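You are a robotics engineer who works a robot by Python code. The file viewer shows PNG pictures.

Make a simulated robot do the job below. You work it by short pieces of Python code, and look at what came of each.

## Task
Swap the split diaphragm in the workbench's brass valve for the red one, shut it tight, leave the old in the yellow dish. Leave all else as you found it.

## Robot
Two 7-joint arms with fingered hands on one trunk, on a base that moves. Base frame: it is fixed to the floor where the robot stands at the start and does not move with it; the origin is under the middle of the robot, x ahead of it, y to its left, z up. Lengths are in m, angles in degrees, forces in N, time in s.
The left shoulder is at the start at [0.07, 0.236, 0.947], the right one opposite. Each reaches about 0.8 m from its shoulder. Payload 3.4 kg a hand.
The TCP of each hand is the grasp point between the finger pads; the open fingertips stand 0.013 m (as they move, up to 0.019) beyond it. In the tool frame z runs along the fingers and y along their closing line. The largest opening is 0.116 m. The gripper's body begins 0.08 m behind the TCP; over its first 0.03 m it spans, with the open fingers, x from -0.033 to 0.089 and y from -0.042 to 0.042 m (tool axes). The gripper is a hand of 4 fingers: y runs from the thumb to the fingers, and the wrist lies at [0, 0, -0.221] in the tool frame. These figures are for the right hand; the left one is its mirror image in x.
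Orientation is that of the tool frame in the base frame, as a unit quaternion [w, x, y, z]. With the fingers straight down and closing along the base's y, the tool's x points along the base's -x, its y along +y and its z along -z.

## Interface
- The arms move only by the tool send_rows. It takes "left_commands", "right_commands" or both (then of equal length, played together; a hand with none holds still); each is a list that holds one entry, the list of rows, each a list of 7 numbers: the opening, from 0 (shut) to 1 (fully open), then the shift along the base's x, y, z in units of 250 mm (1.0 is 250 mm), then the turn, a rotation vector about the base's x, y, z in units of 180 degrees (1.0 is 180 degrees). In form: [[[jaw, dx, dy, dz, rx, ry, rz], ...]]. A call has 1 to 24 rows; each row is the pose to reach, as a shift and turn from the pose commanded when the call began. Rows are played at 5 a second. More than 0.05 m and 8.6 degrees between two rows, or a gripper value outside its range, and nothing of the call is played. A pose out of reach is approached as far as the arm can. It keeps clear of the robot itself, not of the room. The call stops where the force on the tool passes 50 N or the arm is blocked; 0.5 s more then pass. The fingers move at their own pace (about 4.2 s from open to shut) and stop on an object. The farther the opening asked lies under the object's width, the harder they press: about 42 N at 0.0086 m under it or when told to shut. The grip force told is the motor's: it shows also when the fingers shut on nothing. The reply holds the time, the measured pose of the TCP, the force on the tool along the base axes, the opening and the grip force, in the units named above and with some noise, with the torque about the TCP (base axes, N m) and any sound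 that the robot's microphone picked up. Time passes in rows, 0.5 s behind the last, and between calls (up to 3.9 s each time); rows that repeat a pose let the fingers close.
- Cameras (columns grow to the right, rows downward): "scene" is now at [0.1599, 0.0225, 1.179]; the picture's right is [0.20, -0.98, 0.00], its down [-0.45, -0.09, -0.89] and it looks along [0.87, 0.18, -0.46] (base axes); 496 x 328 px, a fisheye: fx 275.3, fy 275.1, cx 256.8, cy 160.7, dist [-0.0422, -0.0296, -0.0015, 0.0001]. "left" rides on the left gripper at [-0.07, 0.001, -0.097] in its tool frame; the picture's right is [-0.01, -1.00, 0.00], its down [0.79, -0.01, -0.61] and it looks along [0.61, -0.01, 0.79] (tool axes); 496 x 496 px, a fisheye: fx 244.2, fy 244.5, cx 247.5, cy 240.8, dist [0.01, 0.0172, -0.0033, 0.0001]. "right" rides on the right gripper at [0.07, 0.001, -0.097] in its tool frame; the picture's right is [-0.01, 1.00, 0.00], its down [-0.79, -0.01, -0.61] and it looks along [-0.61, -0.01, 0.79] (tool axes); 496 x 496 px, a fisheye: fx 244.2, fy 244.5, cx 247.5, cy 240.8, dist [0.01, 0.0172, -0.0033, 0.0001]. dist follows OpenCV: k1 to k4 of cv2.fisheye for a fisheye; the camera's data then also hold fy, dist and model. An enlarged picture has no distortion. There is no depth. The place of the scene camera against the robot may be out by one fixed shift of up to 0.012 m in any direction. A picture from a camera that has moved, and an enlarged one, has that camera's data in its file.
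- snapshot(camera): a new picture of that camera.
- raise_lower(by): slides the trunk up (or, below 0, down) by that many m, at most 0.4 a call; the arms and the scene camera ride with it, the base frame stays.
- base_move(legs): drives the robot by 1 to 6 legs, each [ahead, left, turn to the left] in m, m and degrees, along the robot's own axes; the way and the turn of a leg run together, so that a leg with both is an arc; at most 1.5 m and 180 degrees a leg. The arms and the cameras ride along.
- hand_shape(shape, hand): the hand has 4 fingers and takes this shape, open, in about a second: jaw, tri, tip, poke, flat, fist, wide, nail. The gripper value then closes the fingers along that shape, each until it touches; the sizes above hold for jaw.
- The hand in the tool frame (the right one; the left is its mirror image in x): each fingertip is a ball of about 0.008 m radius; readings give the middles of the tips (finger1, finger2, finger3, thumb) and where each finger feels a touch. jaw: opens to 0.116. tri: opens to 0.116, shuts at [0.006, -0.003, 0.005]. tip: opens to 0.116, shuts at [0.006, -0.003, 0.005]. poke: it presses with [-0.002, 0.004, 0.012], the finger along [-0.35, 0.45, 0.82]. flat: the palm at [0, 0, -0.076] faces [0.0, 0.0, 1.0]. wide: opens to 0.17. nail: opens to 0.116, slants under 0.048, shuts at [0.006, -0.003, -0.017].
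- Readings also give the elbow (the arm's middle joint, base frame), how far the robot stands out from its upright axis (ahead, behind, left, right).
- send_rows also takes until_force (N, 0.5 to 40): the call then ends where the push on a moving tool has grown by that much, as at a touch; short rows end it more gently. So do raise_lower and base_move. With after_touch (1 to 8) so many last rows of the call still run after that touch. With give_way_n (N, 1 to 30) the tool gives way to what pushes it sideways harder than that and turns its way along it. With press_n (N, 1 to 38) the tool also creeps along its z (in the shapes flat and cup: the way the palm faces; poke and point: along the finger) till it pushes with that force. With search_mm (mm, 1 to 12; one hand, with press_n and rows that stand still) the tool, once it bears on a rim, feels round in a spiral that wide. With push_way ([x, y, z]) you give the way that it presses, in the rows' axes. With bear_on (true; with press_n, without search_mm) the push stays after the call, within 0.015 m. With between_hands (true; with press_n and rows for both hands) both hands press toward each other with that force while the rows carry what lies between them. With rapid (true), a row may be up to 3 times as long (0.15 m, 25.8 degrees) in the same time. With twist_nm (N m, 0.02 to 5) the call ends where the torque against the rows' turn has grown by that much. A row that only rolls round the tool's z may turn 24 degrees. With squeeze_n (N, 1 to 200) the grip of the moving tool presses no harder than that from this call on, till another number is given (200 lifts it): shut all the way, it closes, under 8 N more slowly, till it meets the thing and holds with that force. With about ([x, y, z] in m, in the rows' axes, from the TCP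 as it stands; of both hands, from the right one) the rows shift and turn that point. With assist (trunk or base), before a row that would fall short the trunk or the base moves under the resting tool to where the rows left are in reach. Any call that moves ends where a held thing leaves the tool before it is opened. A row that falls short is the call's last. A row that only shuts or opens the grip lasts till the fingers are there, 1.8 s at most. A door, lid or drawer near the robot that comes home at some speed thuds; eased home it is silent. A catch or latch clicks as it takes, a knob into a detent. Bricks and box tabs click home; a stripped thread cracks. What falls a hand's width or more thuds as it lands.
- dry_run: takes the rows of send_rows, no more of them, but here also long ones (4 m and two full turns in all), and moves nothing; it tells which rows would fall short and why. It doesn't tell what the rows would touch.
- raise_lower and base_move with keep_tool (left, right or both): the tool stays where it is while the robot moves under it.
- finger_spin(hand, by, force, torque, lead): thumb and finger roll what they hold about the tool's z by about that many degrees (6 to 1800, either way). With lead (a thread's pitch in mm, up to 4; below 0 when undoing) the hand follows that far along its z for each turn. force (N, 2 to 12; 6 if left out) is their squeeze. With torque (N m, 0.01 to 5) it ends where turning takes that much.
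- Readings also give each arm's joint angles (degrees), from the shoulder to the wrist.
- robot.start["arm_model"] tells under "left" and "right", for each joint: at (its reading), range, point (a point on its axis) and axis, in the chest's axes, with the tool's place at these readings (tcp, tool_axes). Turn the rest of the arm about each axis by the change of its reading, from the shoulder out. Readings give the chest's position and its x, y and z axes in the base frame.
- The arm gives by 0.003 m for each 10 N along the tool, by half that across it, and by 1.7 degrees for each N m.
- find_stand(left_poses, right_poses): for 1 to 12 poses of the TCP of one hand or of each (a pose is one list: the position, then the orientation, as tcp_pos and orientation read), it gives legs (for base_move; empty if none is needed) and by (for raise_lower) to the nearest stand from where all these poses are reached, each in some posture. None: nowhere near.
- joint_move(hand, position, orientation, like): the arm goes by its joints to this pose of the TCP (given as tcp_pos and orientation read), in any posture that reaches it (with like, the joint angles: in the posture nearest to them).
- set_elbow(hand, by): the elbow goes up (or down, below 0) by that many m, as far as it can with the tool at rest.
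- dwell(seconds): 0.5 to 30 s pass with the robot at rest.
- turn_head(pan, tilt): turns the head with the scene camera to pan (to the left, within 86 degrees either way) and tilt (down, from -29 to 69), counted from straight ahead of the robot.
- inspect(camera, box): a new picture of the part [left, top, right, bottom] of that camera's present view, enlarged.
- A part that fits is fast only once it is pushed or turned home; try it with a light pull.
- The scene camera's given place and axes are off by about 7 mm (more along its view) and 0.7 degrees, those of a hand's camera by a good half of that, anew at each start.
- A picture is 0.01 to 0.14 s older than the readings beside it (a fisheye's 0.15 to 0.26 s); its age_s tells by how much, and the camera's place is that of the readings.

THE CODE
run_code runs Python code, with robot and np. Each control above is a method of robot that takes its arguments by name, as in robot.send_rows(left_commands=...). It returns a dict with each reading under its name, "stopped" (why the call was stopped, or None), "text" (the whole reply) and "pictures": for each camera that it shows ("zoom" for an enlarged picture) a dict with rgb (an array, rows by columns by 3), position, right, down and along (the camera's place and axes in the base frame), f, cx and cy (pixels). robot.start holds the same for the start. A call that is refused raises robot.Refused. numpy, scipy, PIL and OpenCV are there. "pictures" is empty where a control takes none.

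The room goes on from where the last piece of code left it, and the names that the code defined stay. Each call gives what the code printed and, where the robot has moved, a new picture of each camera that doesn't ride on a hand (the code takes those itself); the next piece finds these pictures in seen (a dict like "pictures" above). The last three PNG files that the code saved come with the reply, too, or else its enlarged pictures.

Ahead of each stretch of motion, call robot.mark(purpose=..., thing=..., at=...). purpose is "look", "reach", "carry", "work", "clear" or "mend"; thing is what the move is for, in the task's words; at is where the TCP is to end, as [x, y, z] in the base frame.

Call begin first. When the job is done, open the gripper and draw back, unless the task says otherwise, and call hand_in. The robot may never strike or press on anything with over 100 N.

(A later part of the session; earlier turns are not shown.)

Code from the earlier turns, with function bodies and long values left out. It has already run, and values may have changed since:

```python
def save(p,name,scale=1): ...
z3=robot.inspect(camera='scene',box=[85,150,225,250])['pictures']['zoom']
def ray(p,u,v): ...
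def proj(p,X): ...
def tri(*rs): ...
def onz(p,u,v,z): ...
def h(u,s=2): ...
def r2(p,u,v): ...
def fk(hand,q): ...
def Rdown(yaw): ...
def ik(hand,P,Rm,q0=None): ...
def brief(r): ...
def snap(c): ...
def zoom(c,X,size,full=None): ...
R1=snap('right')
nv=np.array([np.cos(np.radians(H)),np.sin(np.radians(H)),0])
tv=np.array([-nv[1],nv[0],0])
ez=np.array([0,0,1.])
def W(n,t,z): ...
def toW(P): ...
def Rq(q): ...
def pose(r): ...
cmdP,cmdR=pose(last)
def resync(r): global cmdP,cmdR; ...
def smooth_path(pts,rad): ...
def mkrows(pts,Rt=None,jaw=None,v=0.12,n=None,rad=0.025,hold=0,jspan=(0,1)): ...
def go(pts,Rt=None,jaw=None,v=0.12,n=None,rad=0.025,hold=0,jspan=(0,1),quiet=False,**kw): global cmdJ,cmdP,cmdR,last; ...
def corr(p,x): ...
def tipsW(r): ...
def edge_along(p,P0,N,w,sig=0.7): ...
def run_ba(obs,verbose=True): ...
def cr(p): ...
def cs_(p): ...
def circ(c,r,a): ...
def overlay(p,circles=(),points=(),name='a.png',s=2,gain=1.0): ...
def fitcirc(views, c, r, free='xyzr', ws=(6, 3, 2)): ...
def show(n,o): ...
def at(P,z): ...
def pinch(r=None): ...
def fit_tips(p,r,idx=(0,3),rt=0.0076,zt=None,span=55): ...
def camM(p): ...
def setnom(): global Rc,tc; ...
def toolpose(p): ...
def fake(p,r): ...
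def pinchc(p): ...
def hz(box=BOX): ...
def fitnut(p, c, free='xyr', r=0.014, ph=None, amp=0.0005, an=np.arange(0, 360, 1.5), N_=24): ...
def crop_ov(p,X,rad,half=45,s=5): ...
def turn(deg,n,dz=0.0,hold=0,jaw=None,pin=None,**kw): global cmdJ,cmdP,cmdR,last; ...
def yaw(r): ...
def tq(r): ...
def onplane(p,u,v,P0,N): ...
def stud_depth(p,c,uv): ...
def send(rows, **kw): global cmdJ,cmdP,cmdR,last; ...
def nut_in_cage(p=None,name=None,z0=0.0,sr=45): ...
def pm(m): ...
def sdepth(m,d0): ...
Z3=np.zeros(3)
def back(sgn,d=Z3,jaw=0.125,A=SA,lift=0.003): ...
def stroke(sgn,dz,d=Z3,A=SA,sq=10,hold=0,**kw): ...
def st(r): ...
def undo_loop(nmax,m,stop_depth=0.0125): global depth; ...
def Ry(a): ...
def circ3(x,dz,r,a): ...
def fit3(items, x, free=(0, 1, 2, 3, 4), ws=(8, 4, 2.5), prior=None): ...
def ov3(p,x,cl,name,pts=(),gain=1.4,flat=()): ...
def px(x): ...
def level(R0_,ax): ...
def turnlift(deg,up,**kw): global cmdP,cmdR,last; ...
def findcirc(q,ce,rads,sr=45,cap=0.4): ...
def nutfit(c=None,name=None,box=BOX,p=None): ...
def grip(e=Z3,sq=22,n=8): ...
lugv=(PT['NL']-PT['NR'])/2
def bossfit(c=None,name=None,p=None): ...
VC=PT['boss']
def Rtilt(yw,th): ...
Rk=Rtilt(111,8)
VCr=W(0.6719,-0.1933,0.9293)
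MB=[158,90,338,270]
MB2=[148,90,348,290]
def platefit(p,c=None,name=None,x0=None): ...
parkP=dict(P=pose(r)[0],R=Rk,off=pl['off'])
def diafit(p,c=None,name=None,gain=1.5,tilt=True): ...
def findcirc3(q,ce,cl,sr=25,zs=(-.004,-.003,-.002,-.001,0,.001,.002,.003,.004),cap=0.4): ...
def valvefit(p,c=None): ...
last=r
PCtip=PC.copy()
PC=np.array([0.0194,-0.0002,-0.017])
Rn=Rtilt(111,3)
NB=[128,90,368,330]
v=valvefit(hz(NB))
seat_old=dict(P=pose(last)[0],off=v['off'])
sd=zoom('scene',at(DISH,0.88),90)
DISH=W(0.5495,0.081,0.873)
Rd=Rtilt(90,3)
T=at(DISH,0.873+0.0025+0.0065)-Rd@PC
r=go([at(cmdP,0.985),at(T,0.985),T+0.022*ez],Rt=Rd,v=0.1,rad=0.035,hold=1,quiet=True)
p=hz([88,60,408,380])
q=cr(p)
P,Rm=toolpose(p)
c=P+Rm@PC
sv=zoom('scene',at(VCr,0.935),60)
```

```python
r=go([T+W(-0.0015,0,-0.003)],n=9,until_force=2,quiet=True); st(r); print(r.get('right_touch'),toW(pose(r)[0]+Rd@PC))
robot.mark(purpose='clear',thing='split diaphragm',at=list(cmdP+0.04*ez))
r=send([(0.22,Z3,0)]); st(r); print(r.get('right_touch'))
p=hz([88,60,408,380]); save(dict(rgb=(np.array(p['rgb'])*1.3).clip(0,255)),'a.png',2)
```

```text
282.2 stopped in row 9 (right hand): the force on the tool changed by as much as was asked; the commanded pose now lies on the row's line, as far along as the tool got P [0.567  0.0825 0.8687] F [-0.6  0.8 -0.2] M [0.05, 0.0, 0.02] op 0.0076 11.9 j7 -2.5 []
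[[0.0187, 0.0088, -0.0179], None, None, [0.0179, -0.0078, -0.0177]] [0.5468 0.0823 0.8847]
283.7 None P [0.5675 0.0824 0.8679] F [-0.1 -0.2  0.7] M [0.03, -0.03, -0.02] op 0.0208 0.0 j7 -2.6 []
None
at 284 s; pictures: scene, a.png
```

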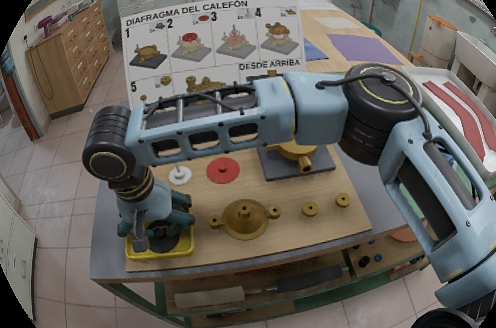

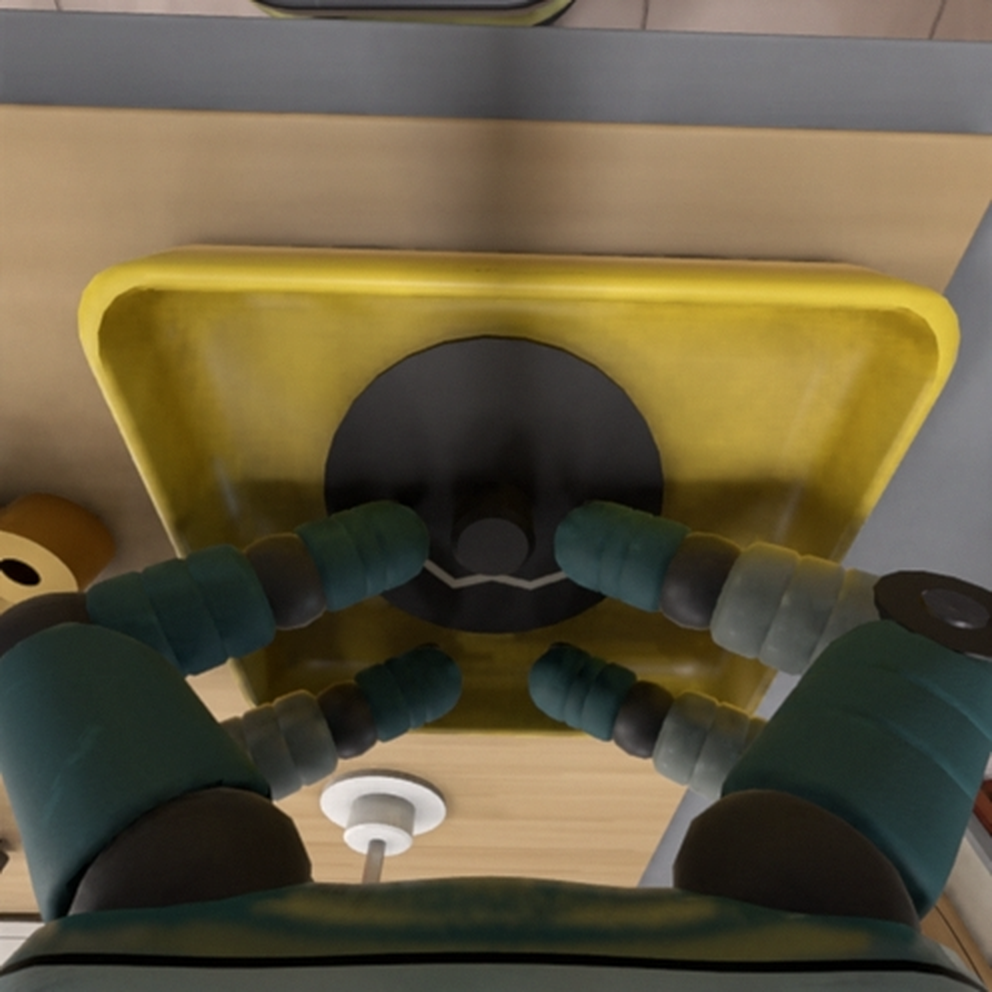

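```python
P,Rm=toolpose(p); X=onplane(cr(p),945,612,P+Rm[:,0]*0.030,Rm[:,0]); print('PIP',Rm.T@(X-P))
assert (Rm.T@(X-P))[1]<0.070
resync(last)
RED=W(0.6732,-0.0458,0.8725); Rr=Rtilt(99,3); T=RED+0.0115*ez-Rr@PC
robot.mark(purpose='reach',thing='red diaphragm',at=list(T-0.004*ez))
r=go([at(cmdP,0.945),at(T,0.945),T+0.022*ez],Rt=Rr,v=0.11,rad=0.03,hold=2,quiet=True); st(r); print(r.get('right_touch'))
def diafit(p,c=None,name=None,gain=1.2,tilt=True,sr=14):
    q=cr(p);P,Rm=toolpose(p)
    c=findcirc3(q,P+Rm@PC-0.007*ez if c is None else c,[(0,0.0332)],sr=sr)
    x,e=fit3([(q,0,0.0332,np.arange(0,360,2))],np.r_[c,0,0],free=(0,1,2,3,4) if tilt else (0,1,2),ws=(4,3,2))
    print('dia',px(x),e,'from pinch',toW(x[:3]-P-Rm@PC))
    if name: ov3(q,x,[(0,.0332),(0,.008),(.0105,.0065)],name,gain=gain)
    return dict(x=x,P=P,Rm=Rm,q=q,p=p,off=x[:3]-P-Rm@PC)
df=diafit(hz(MB),RED,name='a.png',tilt=False,sr=22); save(snap('right'),'b.png',2)
```

```text
PIP [ 0.03    0.0556 -0.0516]
287.2 None P [ 0.6932 -0.0428  0.8914] F [ 0.3 -0.4 -0.3] M [-0.02, -0.01, -0.01] op 0.0249 0.1 j7 -37.0 []
None
dia (array([ 0.6726, -0.0467,  0.8735]), array([0., 0.])) 0.49 from pinch [-0.0007  0.0004 -0.0335]
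at 287 s; pictures: scene, a.png, b.png
```

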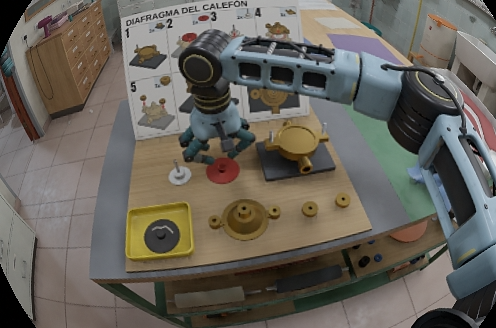

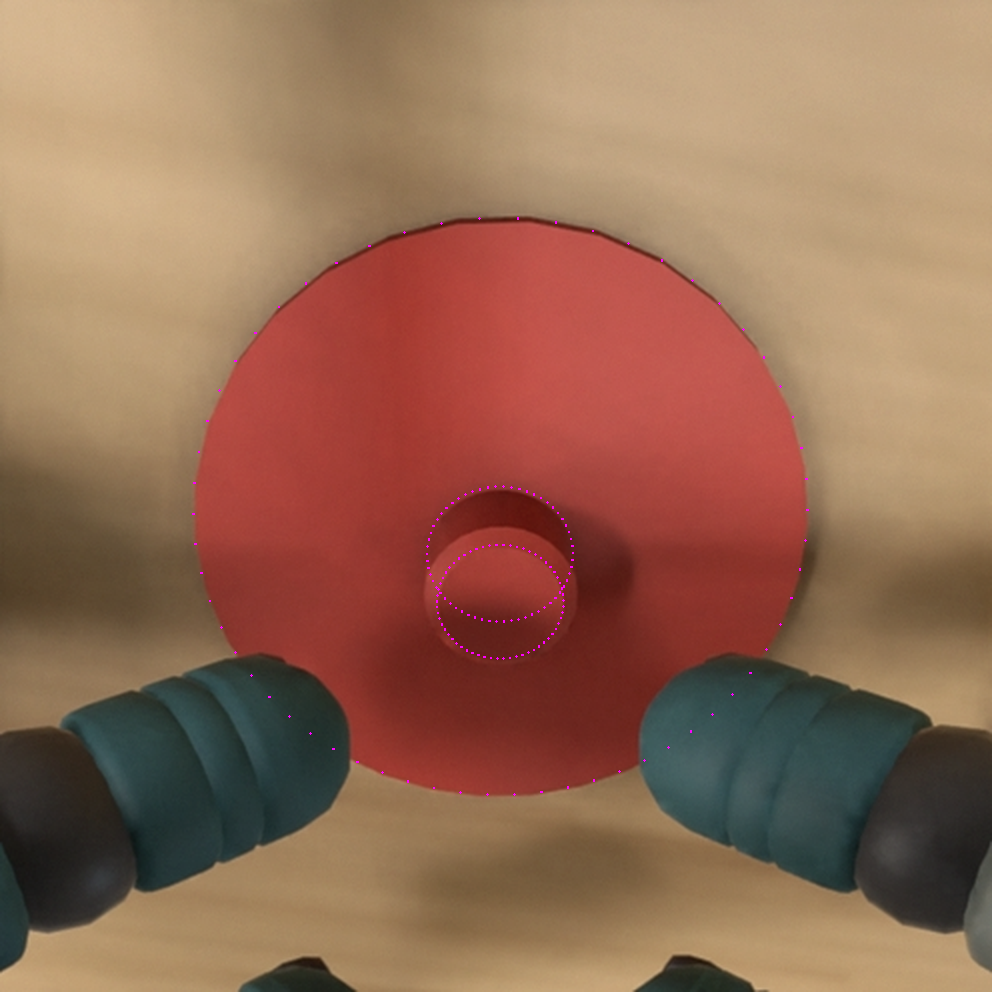

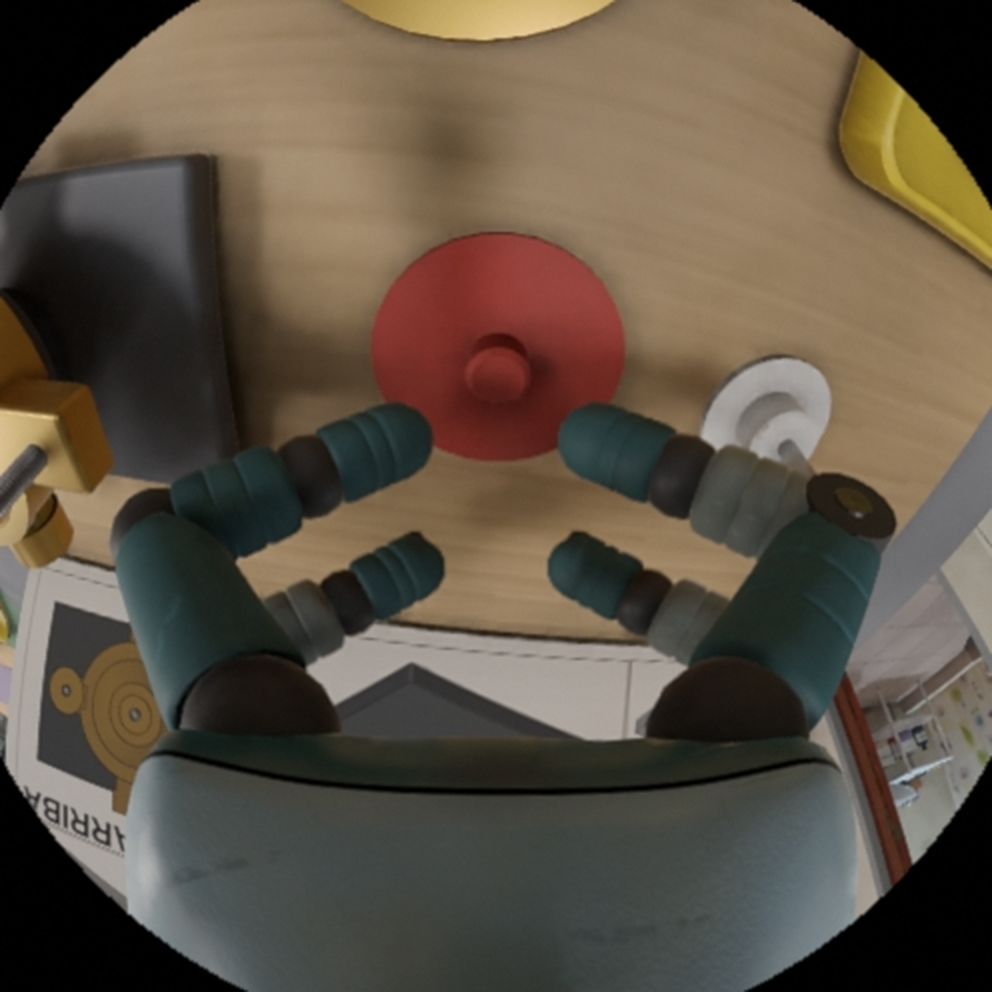

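```python
r=go([cmdP+df['off']+0.0115*ez],n=5,hold=2,quiet=True); st(r)
df=diafit(hz(NB),df['x'][:3],tilt=False)
e=df['off'].copy(); e[2]=0; assert np.linalg.norm(e)<0.002
e=e*0.6 if np.linalg.norm(e)>0.0007 else Z3
r=send([(0.22,e-0.0015*ez,0),(0.22,e-0.003*ez,0),(0.22,e-0.003*ez,0)],press_n=3); st(r); print(r.get('right_touch'))
r=send([(0,Z3,0)]*6,press_n=3,squeeze_n=12); st(r); print(r.get('right_touch'),r['right_fingertips'])
df=diafit(hz(NB),name='a.png')
```

```text
288.7 None P [ 0.6934 -0.042   0.8691] F [0.4 0.2 0.3] M [-0.01, -0.01, 0.01] op 0.0249 0.1 j7 -36.6 []
dia (array([ 0.6724, -0.0478,  0.8738]), array([0., 0.])) 0.6 from pinch [-0.0002 -0.0005 -0.0115]
290.0 None P [ 0.6935 -0.0416  0.8656] F [-0.3 -0.7  5.5] M [-0.16, 0.07, 0.0] op 0.0261 0.0 j7 -36.8 []
[[0.023, 0.018, -0.0092], None, None, [0.0234, -0.0184, -0.0092]]
293.2 None P [ 0.6926 -0.0429  0.8633] F [1.1 0.  2.9] M [-0.05, 0.07, 0.01] op 0.0089 12.0 j7 -36.6 []
[[0.0189, 0.0077, -0.0178], None, None, [0.0189, -0.0087, -0.0174]] [[0.0191, 0.0132, -0.0189], [-0.0188, 0.005, -0.019], [-0.0185, -0.0058, -0.0191], [0.0183, -0.0145, -0.0195]]
dia (array([ 0.6725, -0.0471,  0.8738]), array([ 0.2, -1.5])) 0.29 from pinch [ 0.0003 -0.0007 -0.0062]
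at 293 s; pictures: scene, a.png
```

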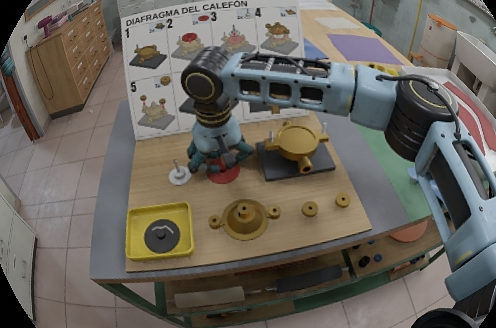

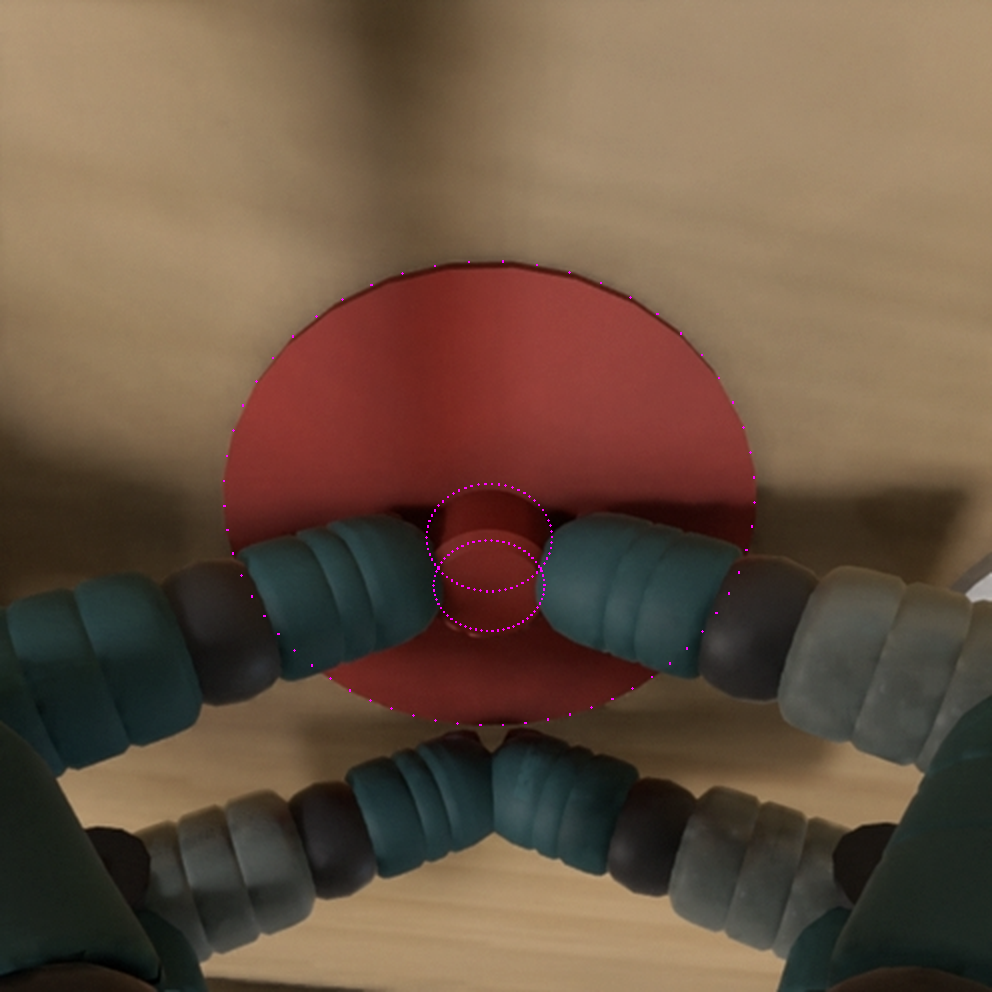

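```python
r=send([(0,Z3,0)]*2,press_n=3,squeeze_n=22); st(r)
T=seat_old['P']+W(0.0002,-0.0007,0)
robot.mark(purpose='carry',thing='red diaphragm',at=list(T))
r=send([(0,ez*z,0) for z in (0.001,0.0025,0.005,0.008,0.012)]); st(r); print(r.get('right_touch'),r['right_fingertips'])
df=diafit(hz(NB))
assert not r['stopped'] and r['right_finger_force']>6 and df['off'][2]>-0.0085
r=go([at(cmdP,0.975),at(T,0.975),T+0.016*ez],Rt=Rn,v=0.08,rad=0.025,hold=2,quiet=True); st(r); print(r.get('right_touch'))
p=hz(NB); v=valvefit(p); df=diafit(p); print('dia-rim',toW(df['x'][:3]-v['c']))
ov3(df['q'],df['x'],[(0,.0332),(0,.008)],'a.png',flat=[(v['c'],.0405),(v['c'],.035)],gain=1.1,pts=[v['c']+lugv+0.0272*ez,v['c']-lugv+0.0272*ez]); save(zoom('scene',at(VCr,0.945),66),'b.png',2)
```

```text
293.8 None P [ 0.6923 -0.0428  0.8631] F [0.8 0.8 3.3] M [-0.03, 0.04, -0.01] op 0.0082 22.1 j7 -36.6 []
295.2 None P [ 0.6933 -0.0428  0.8738] F [ 0.4  0.5 -1. ] M [0.03, -0.02, -0.02] op 0.0082 22.1 j7 -36.6 []
[[0.0184, 0.0075, -0.0191], None, None, [0.018, -0.0083, -0.0183]] [[0.019, 0.0118, -0.0187], [-0.0188, 0.005, -0.019], [-0.0194, -0.0045, -0.0185], [0.0183, -0.0145, -0.0195]]
dia (array([ 0.6741, -0.0476,  0.8845]), array([ 0.1, -0.5])) 0.23 from pinch [ 0.0005 -0.0009 -0.0056]
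299.5 None P [ 0.6914 -0.1868  0.9357] F [ 0.5  0.2 -0.6] M [0.02, -0.03, 0.01] op 0.0082 21.8 j7 -60.4 []
[[0.0184, 0.0073, -0.0198], None, None, [0.0179, -0.0095, -0.0183]]
rim [ 0.6716 -0.1949  0.9321] 0.64 from pinch [-0.001  -0.0008 -0.0212]
dia (array([ 0.6733, -0.195 ,  0.9478]), array([ 0.2, -0.1])) 0.2 from pinch [ 0.0007 -0.0008 -0.0056]
dia-rim [ 0.0017 -0.0001  0.0157]
at 300 s; pictures: scene, a.png, b.png
```

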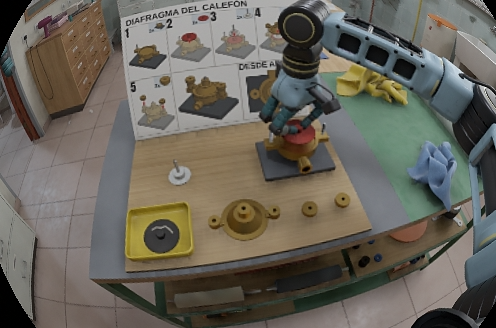

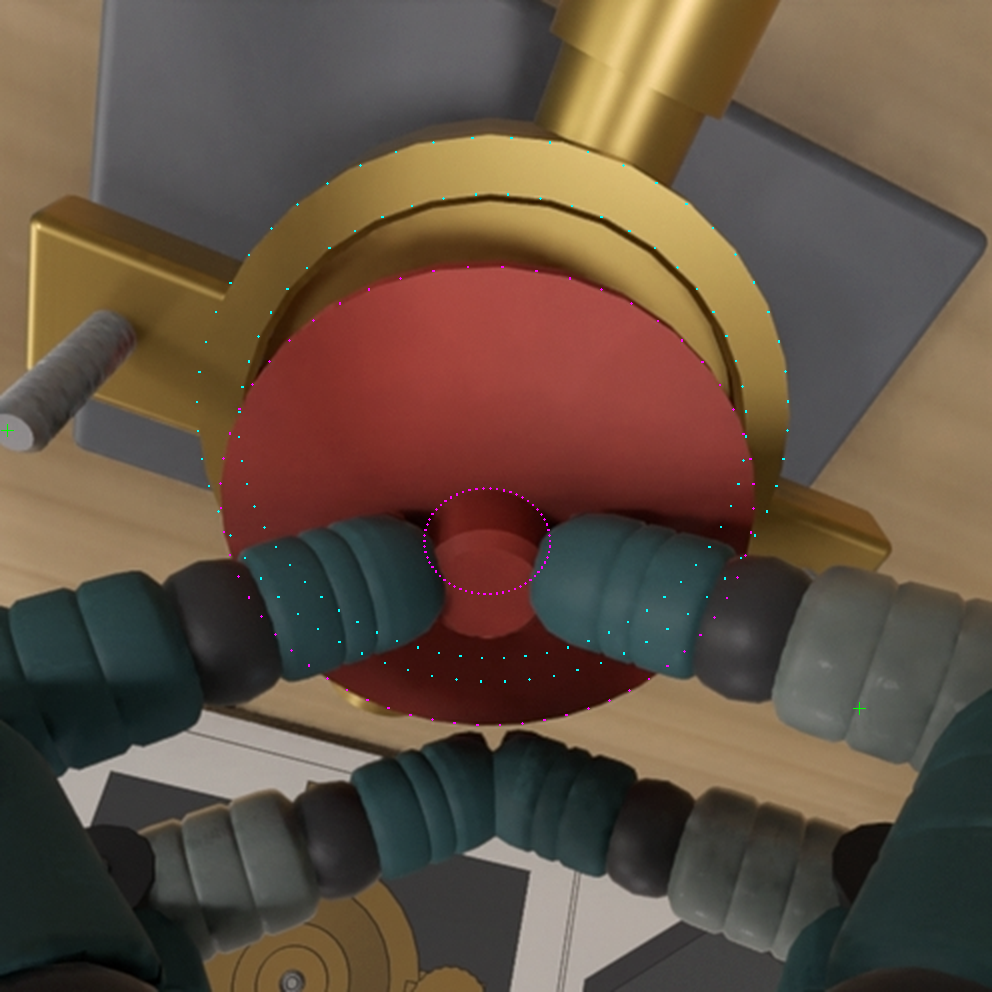

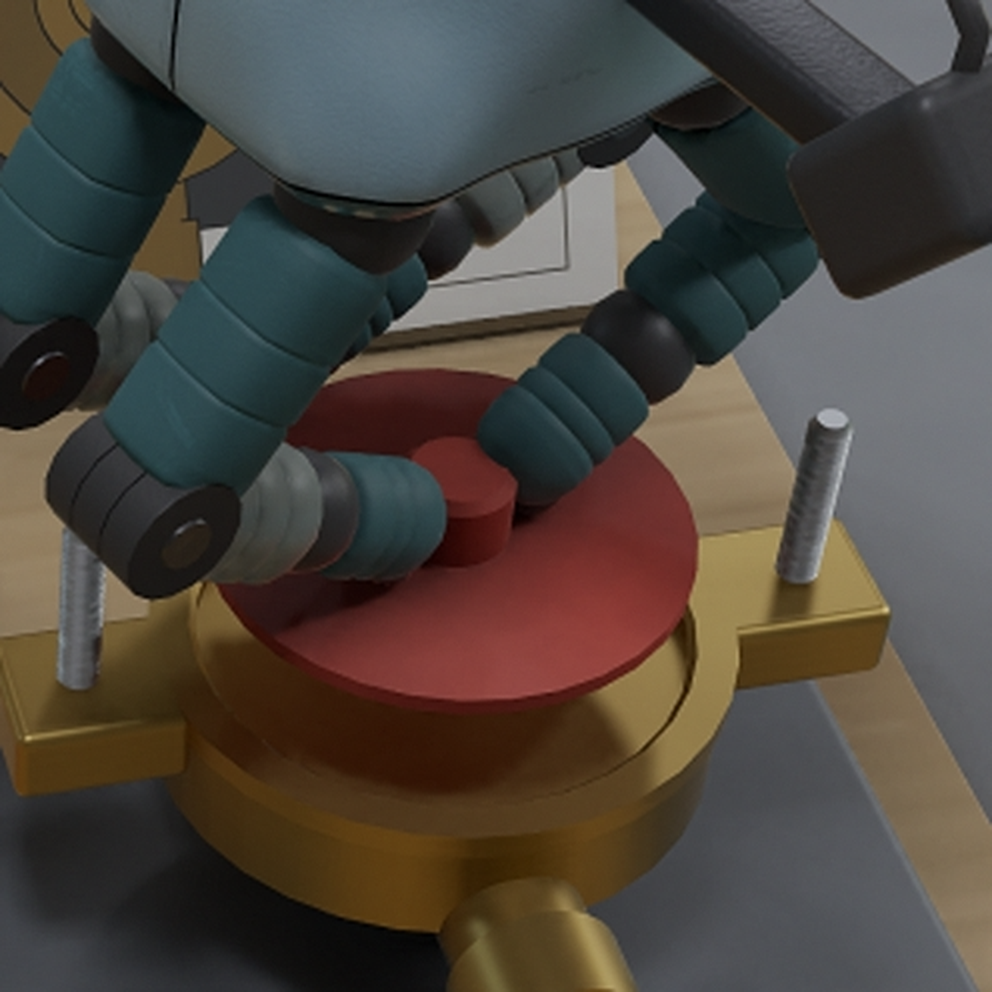

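```python
r=go([cmdP+W(-0.0012,0.0002,-0.0115)],n=4,hold=2,quiet=True); st(r)
p=hz(NB); v=valvefit(p); df=diafit(p); print('dia-rim',toW(df['x'][:3]-v['c']))
ov3(df['q'],df['x'],[(0,.0332),(0,.008)],'a.png',flat=[(v['c'],.0405),(v['c'],.035)],gain=1.1,pts=[v['c']+lugv+0.0272*ez,v['c']-lugv+0.0272*ez])
sv=zoom('scene',at(VCr,0.94),60); q=cs_(sv)
o1=show('rim',fitcirc([(q,np.r_[np.arange(110,250,3)])],at(VC,0.9328),0.0409,'xy'))
z_=0.9328+df['x'][2]-v['c'][2]
o2=show('dia',fitcirc([(q,np.r_[np.arange(130,300,3),np.arange(-30,20,3)])],at(VC,z_),0.0333,'xy',ws=(4,2)))
overlay(q,[(o1[0],o1[1]),(o2[0],o2[1])],name='b.png')
```

```text
300.8 None P [ 0.6899 -0.1853  0.9242] F [ 0.2  0.2 -0.1] M [0.03, 0.01, -0.03] op 0.0082 21.4 j7 -60.0 []
rim [ 0.6709 -0.1961  0.9293] 0.58 from pinch [-0.0003 -0.0021 -0.0108]
dia (array([ 0.6719, -0.1949,  0.9348]), array([ 0.6, -0.1])) 0.31 from pinch [ 0.0007 -0.0009 -0.0054]
dia-rim [0.001  0.0012 0.0054]
rim [ 0.6713 -0.192   0.9328] r 0.0409 res 0.2 47
dia [ 0.6716 -0.1905  0.9382] r 0.0333 res 0.23 74
at 301 s; pictures: scene, a.png, b.png
```

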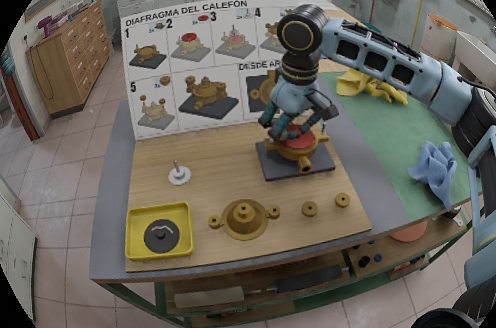

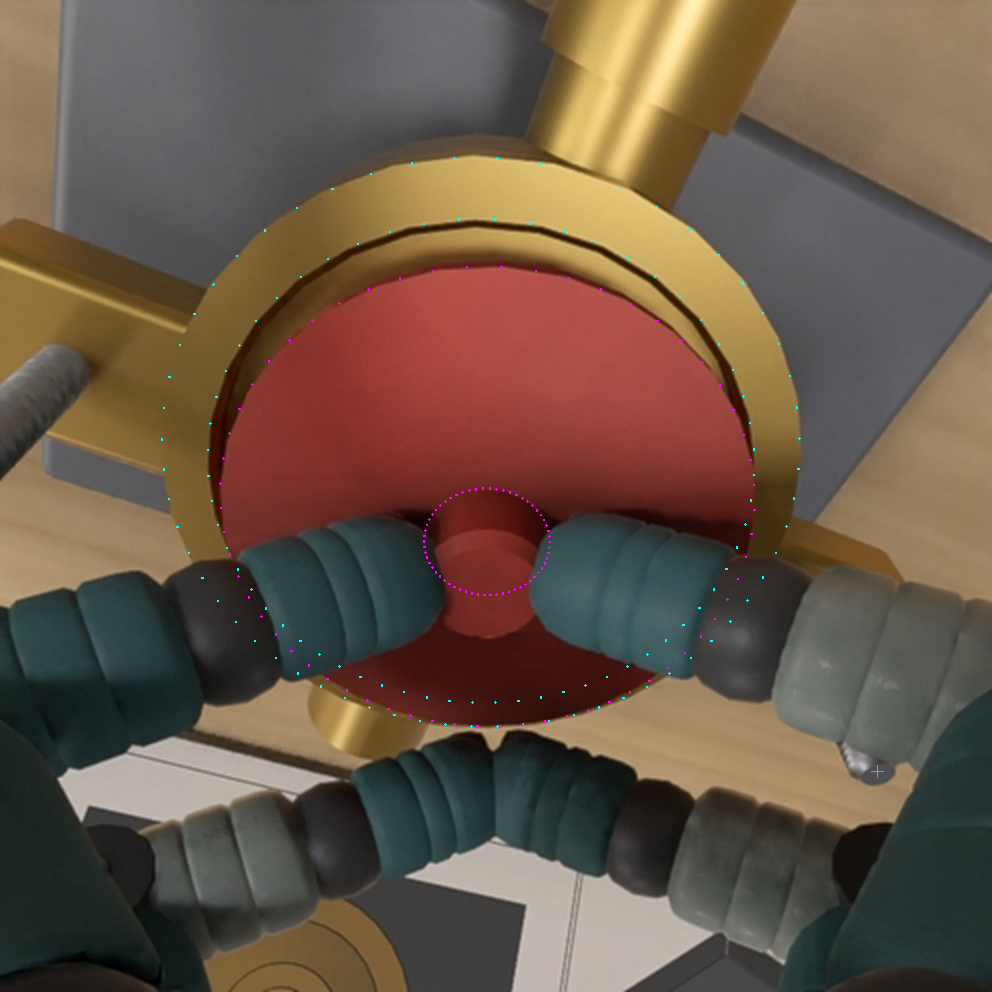

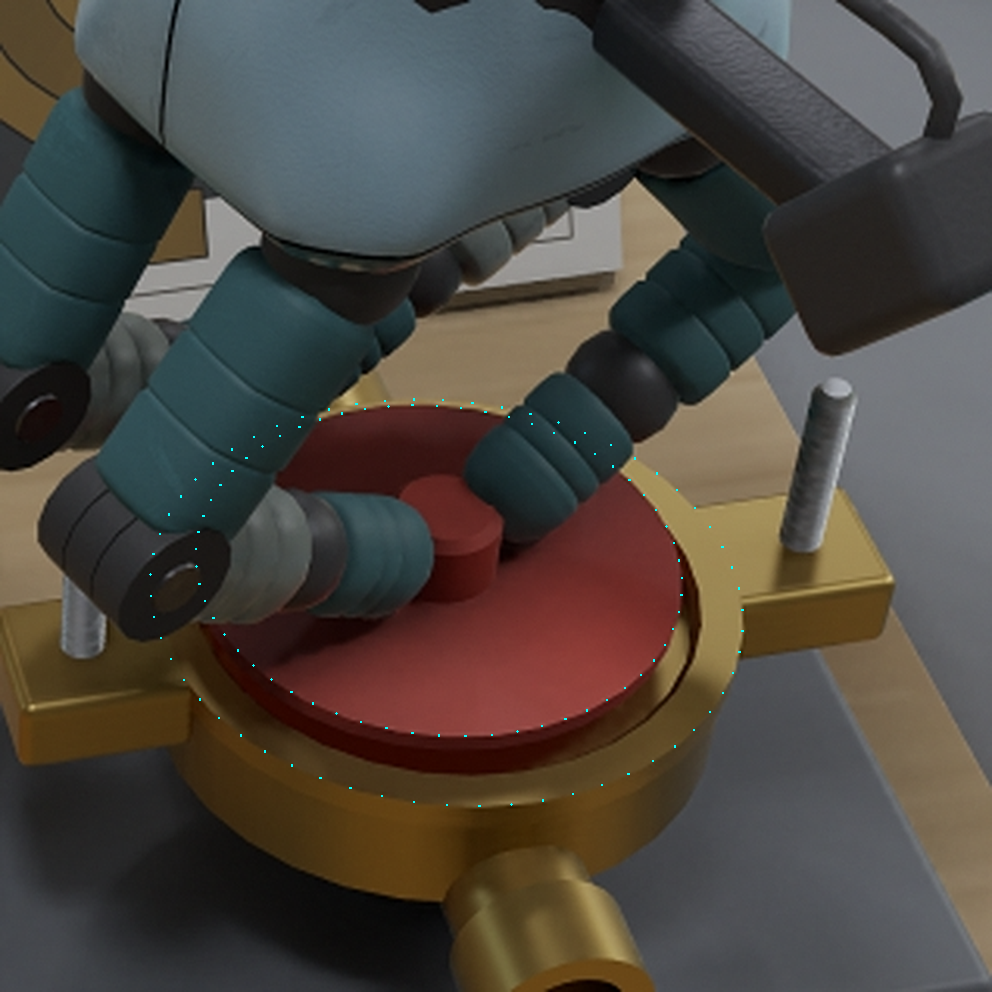

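```python
e=W(-0.0007,-0.0013,0)
r=send([(0,e-ez*z,0) for z in (0.0005,0.0015,0.003,0.0045,0.006,0.007,0.0075,0.0075)],until_force=3); st(r)
p=hz(NB); v=valvefit(p); df=diafit(p); print('dia-rim',toW(df['x'][:3]-v['c']))
save(p,'a.png',2); save(zoom('scene',at(VCr,0.94),60),'b.png',2)
```

```text
302.9 stopped in row 8 (right hand): the force on the tool changed by as much as was asked; the commanded pose now lies on the row's line, as far along as the tool got P [ 0.6899 -0.1851  0.9197] F [-0.7 -0.1  0.4] M [-0.01, 0.0, 0.01] op 0.0082 22.2 j7 -60.0 []
rim [ 0.671  -0.1936  0.9307] 0.49 from pinch [ 0.0003 -0.0013 -0.0049]
dia (array([ 0.6711, -0.1931,  0.93  ]), array([-0.4, -1. ])) 0.45 from pinch [ 0.0004 -0.0007 -0.0056]
dia-rim [ 0.0001  0.0005 -0.0007]
at 303 s; pictures: scene, a.png, b.png
```

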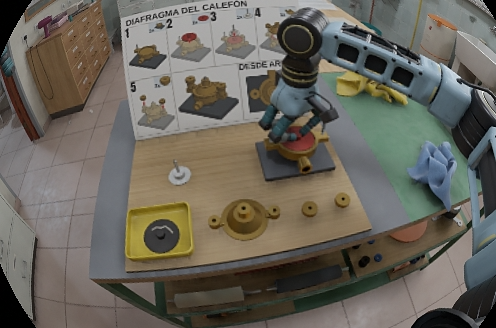

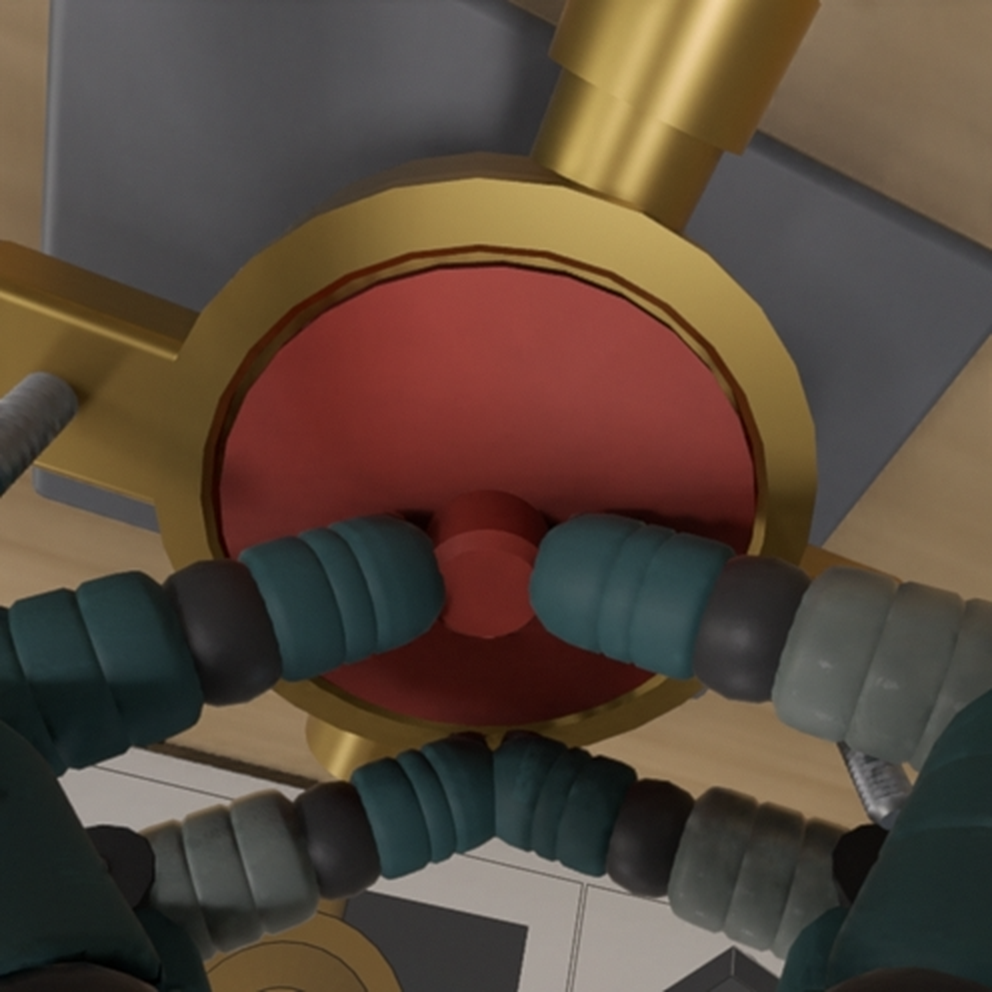

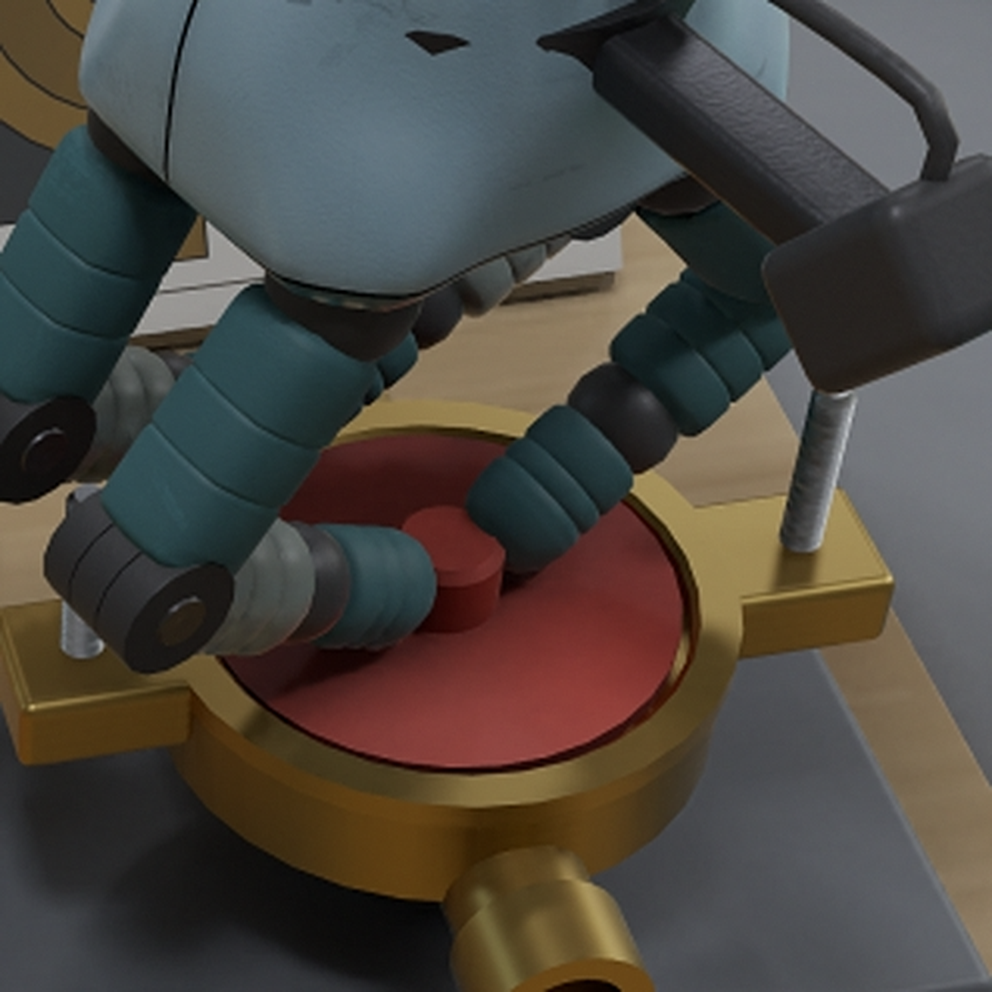

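```python
robot.mark(purpose='work',thing='red diaphragm',at=list(cmdP))
r=send([(0,Z3,0)]*3,press_n=4); st(r)
robot.mark(purpose='clear',thing='red diaphragm',at=list(cmdP+0.06*ez))
r=send([(0.22,Z3,0)]); st(r); print(r.get('right_touch'))
resync(last)
r=go([at(cmdP,0.985)],n=6,hold=1,quiet=True); st(r)
p=hz([168,80,328,240]); v=valvefit(p); df=diafit(p,v['c']-0.001*ez,sr=4); print('dia-rim',toW(df['x'][:3]-v['c']))
save(p,'a.png',2); save(zoom('scene',at(VCr,0.935),56),'b.png',2)
```

```text
303.9 None P [ 0.6897 -0.1851  0.9193] F [ 0.4 -0.2  3.7] M [-0.1, 0.04, 0.04] op 0.0083 22.1 j7 -60.1 []
306.3 None P [ 0.69   -0.1846  0.9199] F [ 0.2 -0.3  1. ] M [0.0, 0.01, 0.02] op 0.018 0.0 j7 -59.9 []
[[0.0203, 0.0053, -0.0196], None, None, [0.0181, -0.0095, -0.0189]]
308.4 None P [ 0.6916 -0.185   0.9823] F [0.  0.1 0.3] M [0.02, -0.01, -0.05] op 0.0257 0.1 j7 -60.8 []
rim [ 0.6724 -0.1944  0.932 ] 0.41 from pinch [ 0.0002 -0.0012 -0.066 ]
dia (array([ 0.6729, -0.195 ,  0.9313]), array([-0., -1.])) 0.31 from pinch [ 0.0006 -0.0017 -0.0667]
dia-rim [ 0.0004 -0.0005 -0.0007]
at 308 s; pictures: scene, a.png, b.png
```

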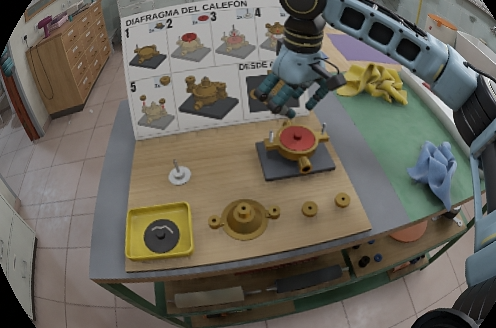

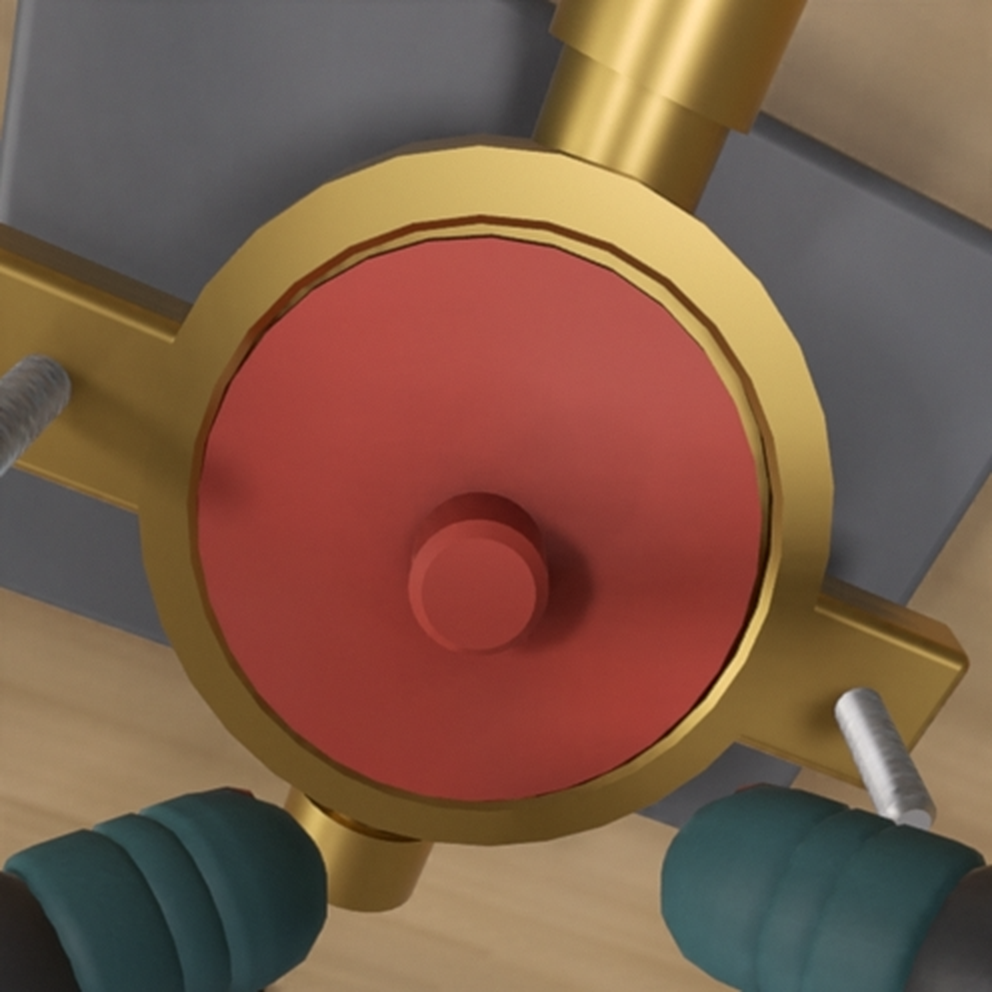

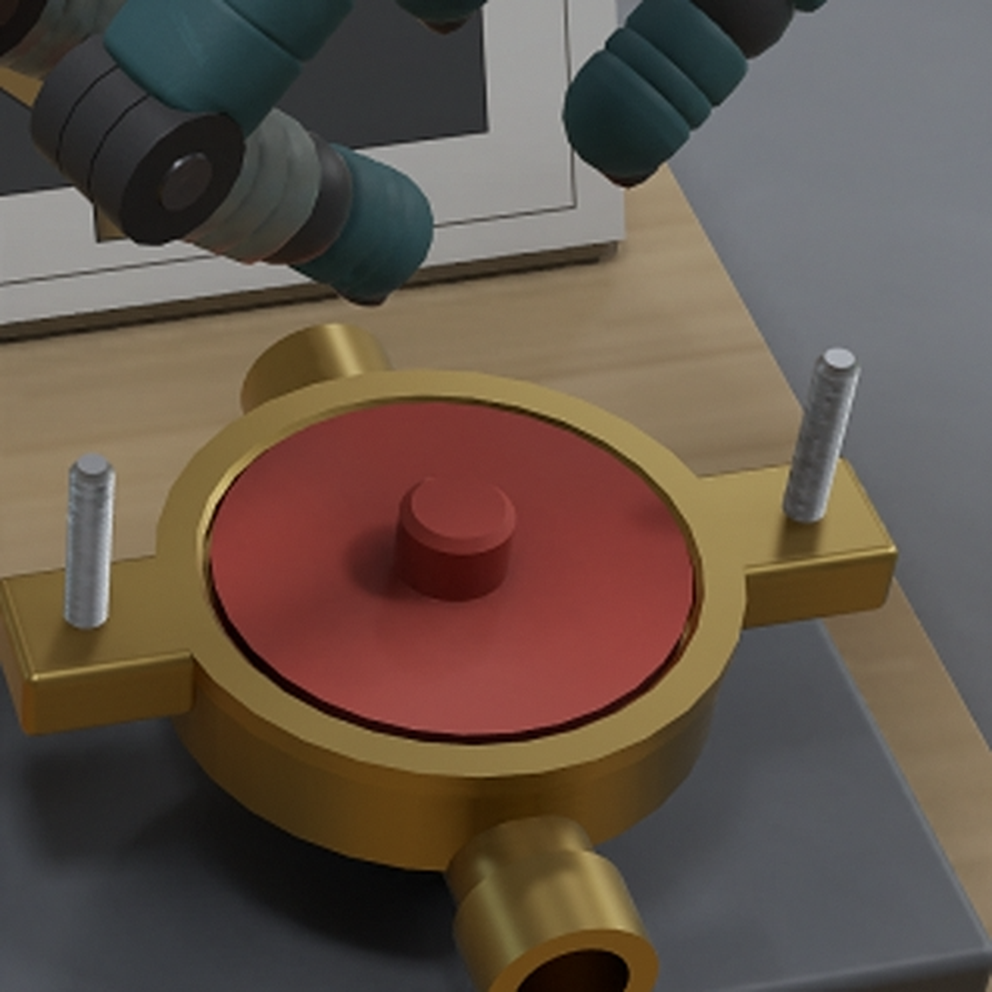

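```python
diaoff=W(0.0005,-0.0006,0)
PC=PCtip.copy()
T=parkP['P']+W(-0.0001,0.0012,0)
robot.mark(purpose='reach',thing='plate with pin of the brass valve',at=list(T))
r=robot.hand_shape(shape='tip',hand='right'); last=r; cmdJ=1.0
r=go([at(T,0.99),T+0.014*ez],Rt=Rk,v=0.09,rad=0.035,hold=2,jaw=0.29,quiet=True); st(r); print(r.get('right_touch'))
def platefit(p,c=None,name=None,tilt=True,sr=20):
    q=cr(p);P,Rm=toolpose(p)
    c=findcirc3(q,P+Rm@PC-0.0082*ez if c is None else c,[(0,0.0229),(-0.003,0.0229),(0.011,0.012),(0.0122,0.011)],sr=sr)
    ay=np.degrees(np.arctan2(Rm[:,1]@tv,Rm[:,1]@nv))
    x,e=fit3([(q,0,0.0229,np.arange(0,360,3)),(q,0.011,0.012,ay+np.arange(20,160,4))],np.r_[c,0,0],free=(0,1,2,3,4) if tilt else (0,1,2),ws=(2.5,2,2))
    print('plate',px(x),e,'from pinch',toW(x[:3]-P-Rm@PC))
    if name: ov3(q,x,[(0,.0229),(.011,.012),(.0442,.0017)],name,gain=1.1)
    return dict(x=x,P=P,Rm=Rm,q=q,p=p,off=x[:3]-P-Rm@PC)
pl=platefit(hz(MB2),W(0.6793,0.0387,0.8725),name='a.png',tilt=False)
```

```text
313.9 None P [0.6979 0.0462 0.8994] F [-0.   0.2 -0. ] M [0.01, -0.01, 0.0] op 0.0322 0.0 j7 -45.2 []
None
plate (array([0.6791, 0.0388, 0.8737]), array([0., 0.])) 0.1 from pinch [-0.0006  0.001  -0.019 ]
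at 314 s; pictures: scene, a.png
```

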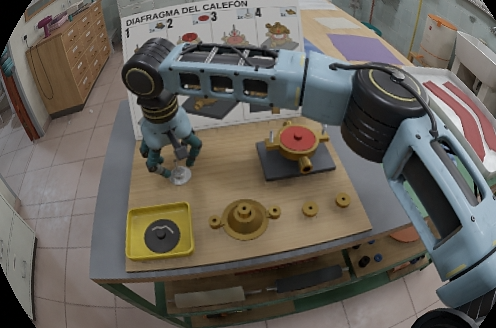

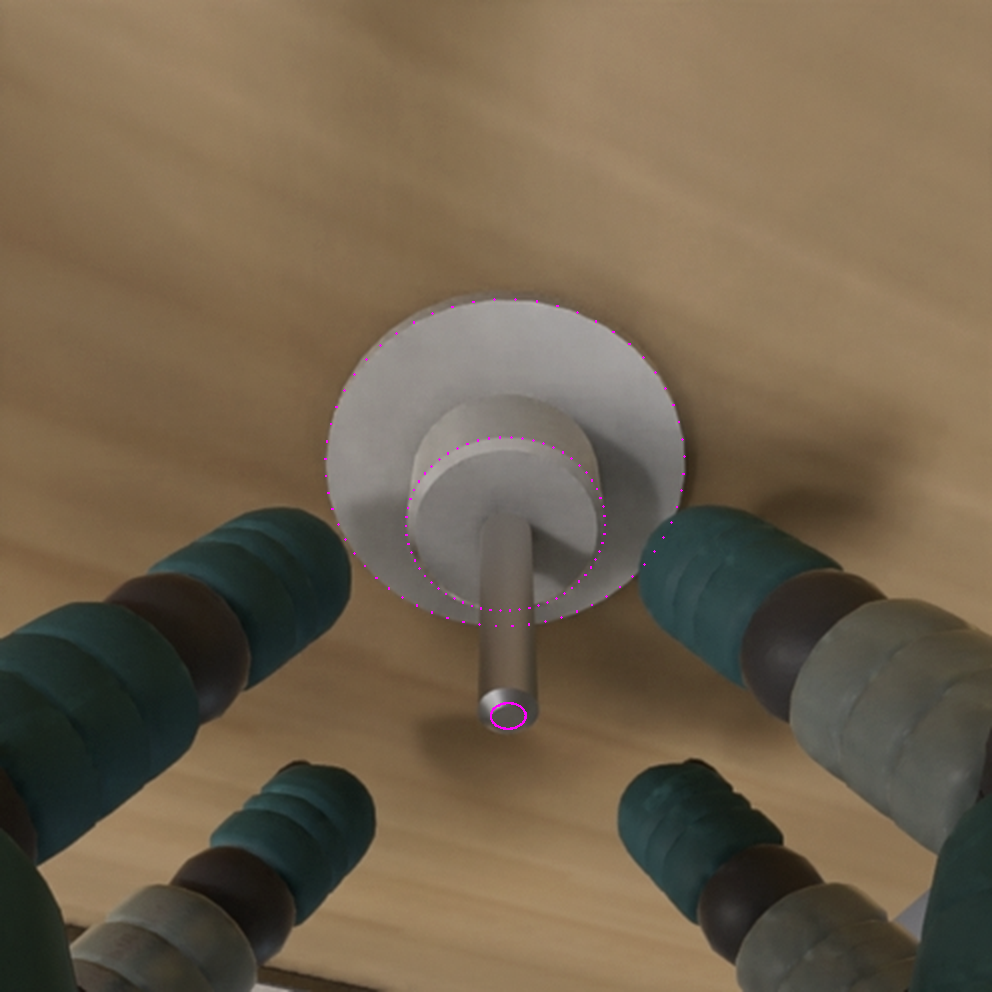

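```python
r=go([cmdP+pl['off']+0.009*ez],n=3,hold=2,quiet=True); st(r); print(r.get('right_touch'))
pl=platefit(hz(MB2),tilt=False)
e=pl['off']+0.0084*ez; print(toW(e)); assert np.linalg.norm(e)<0.003
e=e*0.6 if np.linalg.norm(e)>0.0009 else Z3
if e.any(): r=send([(0.29,e,0),(0,e,0)],squeeze_n=11)
else: r=grip(Z3,11,1)
st(r)
if r['right_finger_force']<8: r=grip(Z3,11,3); st(r)
print(r.get('right_touch')); pl=platefit(hz(MB2),name='a.png')
```

```text
315.0 None P [0.6969 0.0463 0.8884] F [-0.1 -0.3  0.2] M [0.01, 0.01, 0.04] op 0.0322 0.0 j7 -45.0 []
None
plate (array([0.6787, 0.0395, 0.8735]), array([0., 0.])) 0.2 from pinch [ 0.      0.0012 -0.0098]
[ 0.      0.0012 -0.0014]
317.0 None P [0.697  0.0471 0.8895] F [-0.   0.4 -0.1] M [-0.05, -0.02, -0.02] op 0.0138 11.4 j7 -45.0 []
[[0.0235, 0.0231, 0.014], None, None, [0.019, -0.0205, 0.0136]]
plate (array([0.6786, 0.0407, 0.8747]), array([-0.2,  0.1])) 0.2 from pinch [-0.0001  0.0006 -0.0081]
at 317 s; pictures: scene, a.png
```

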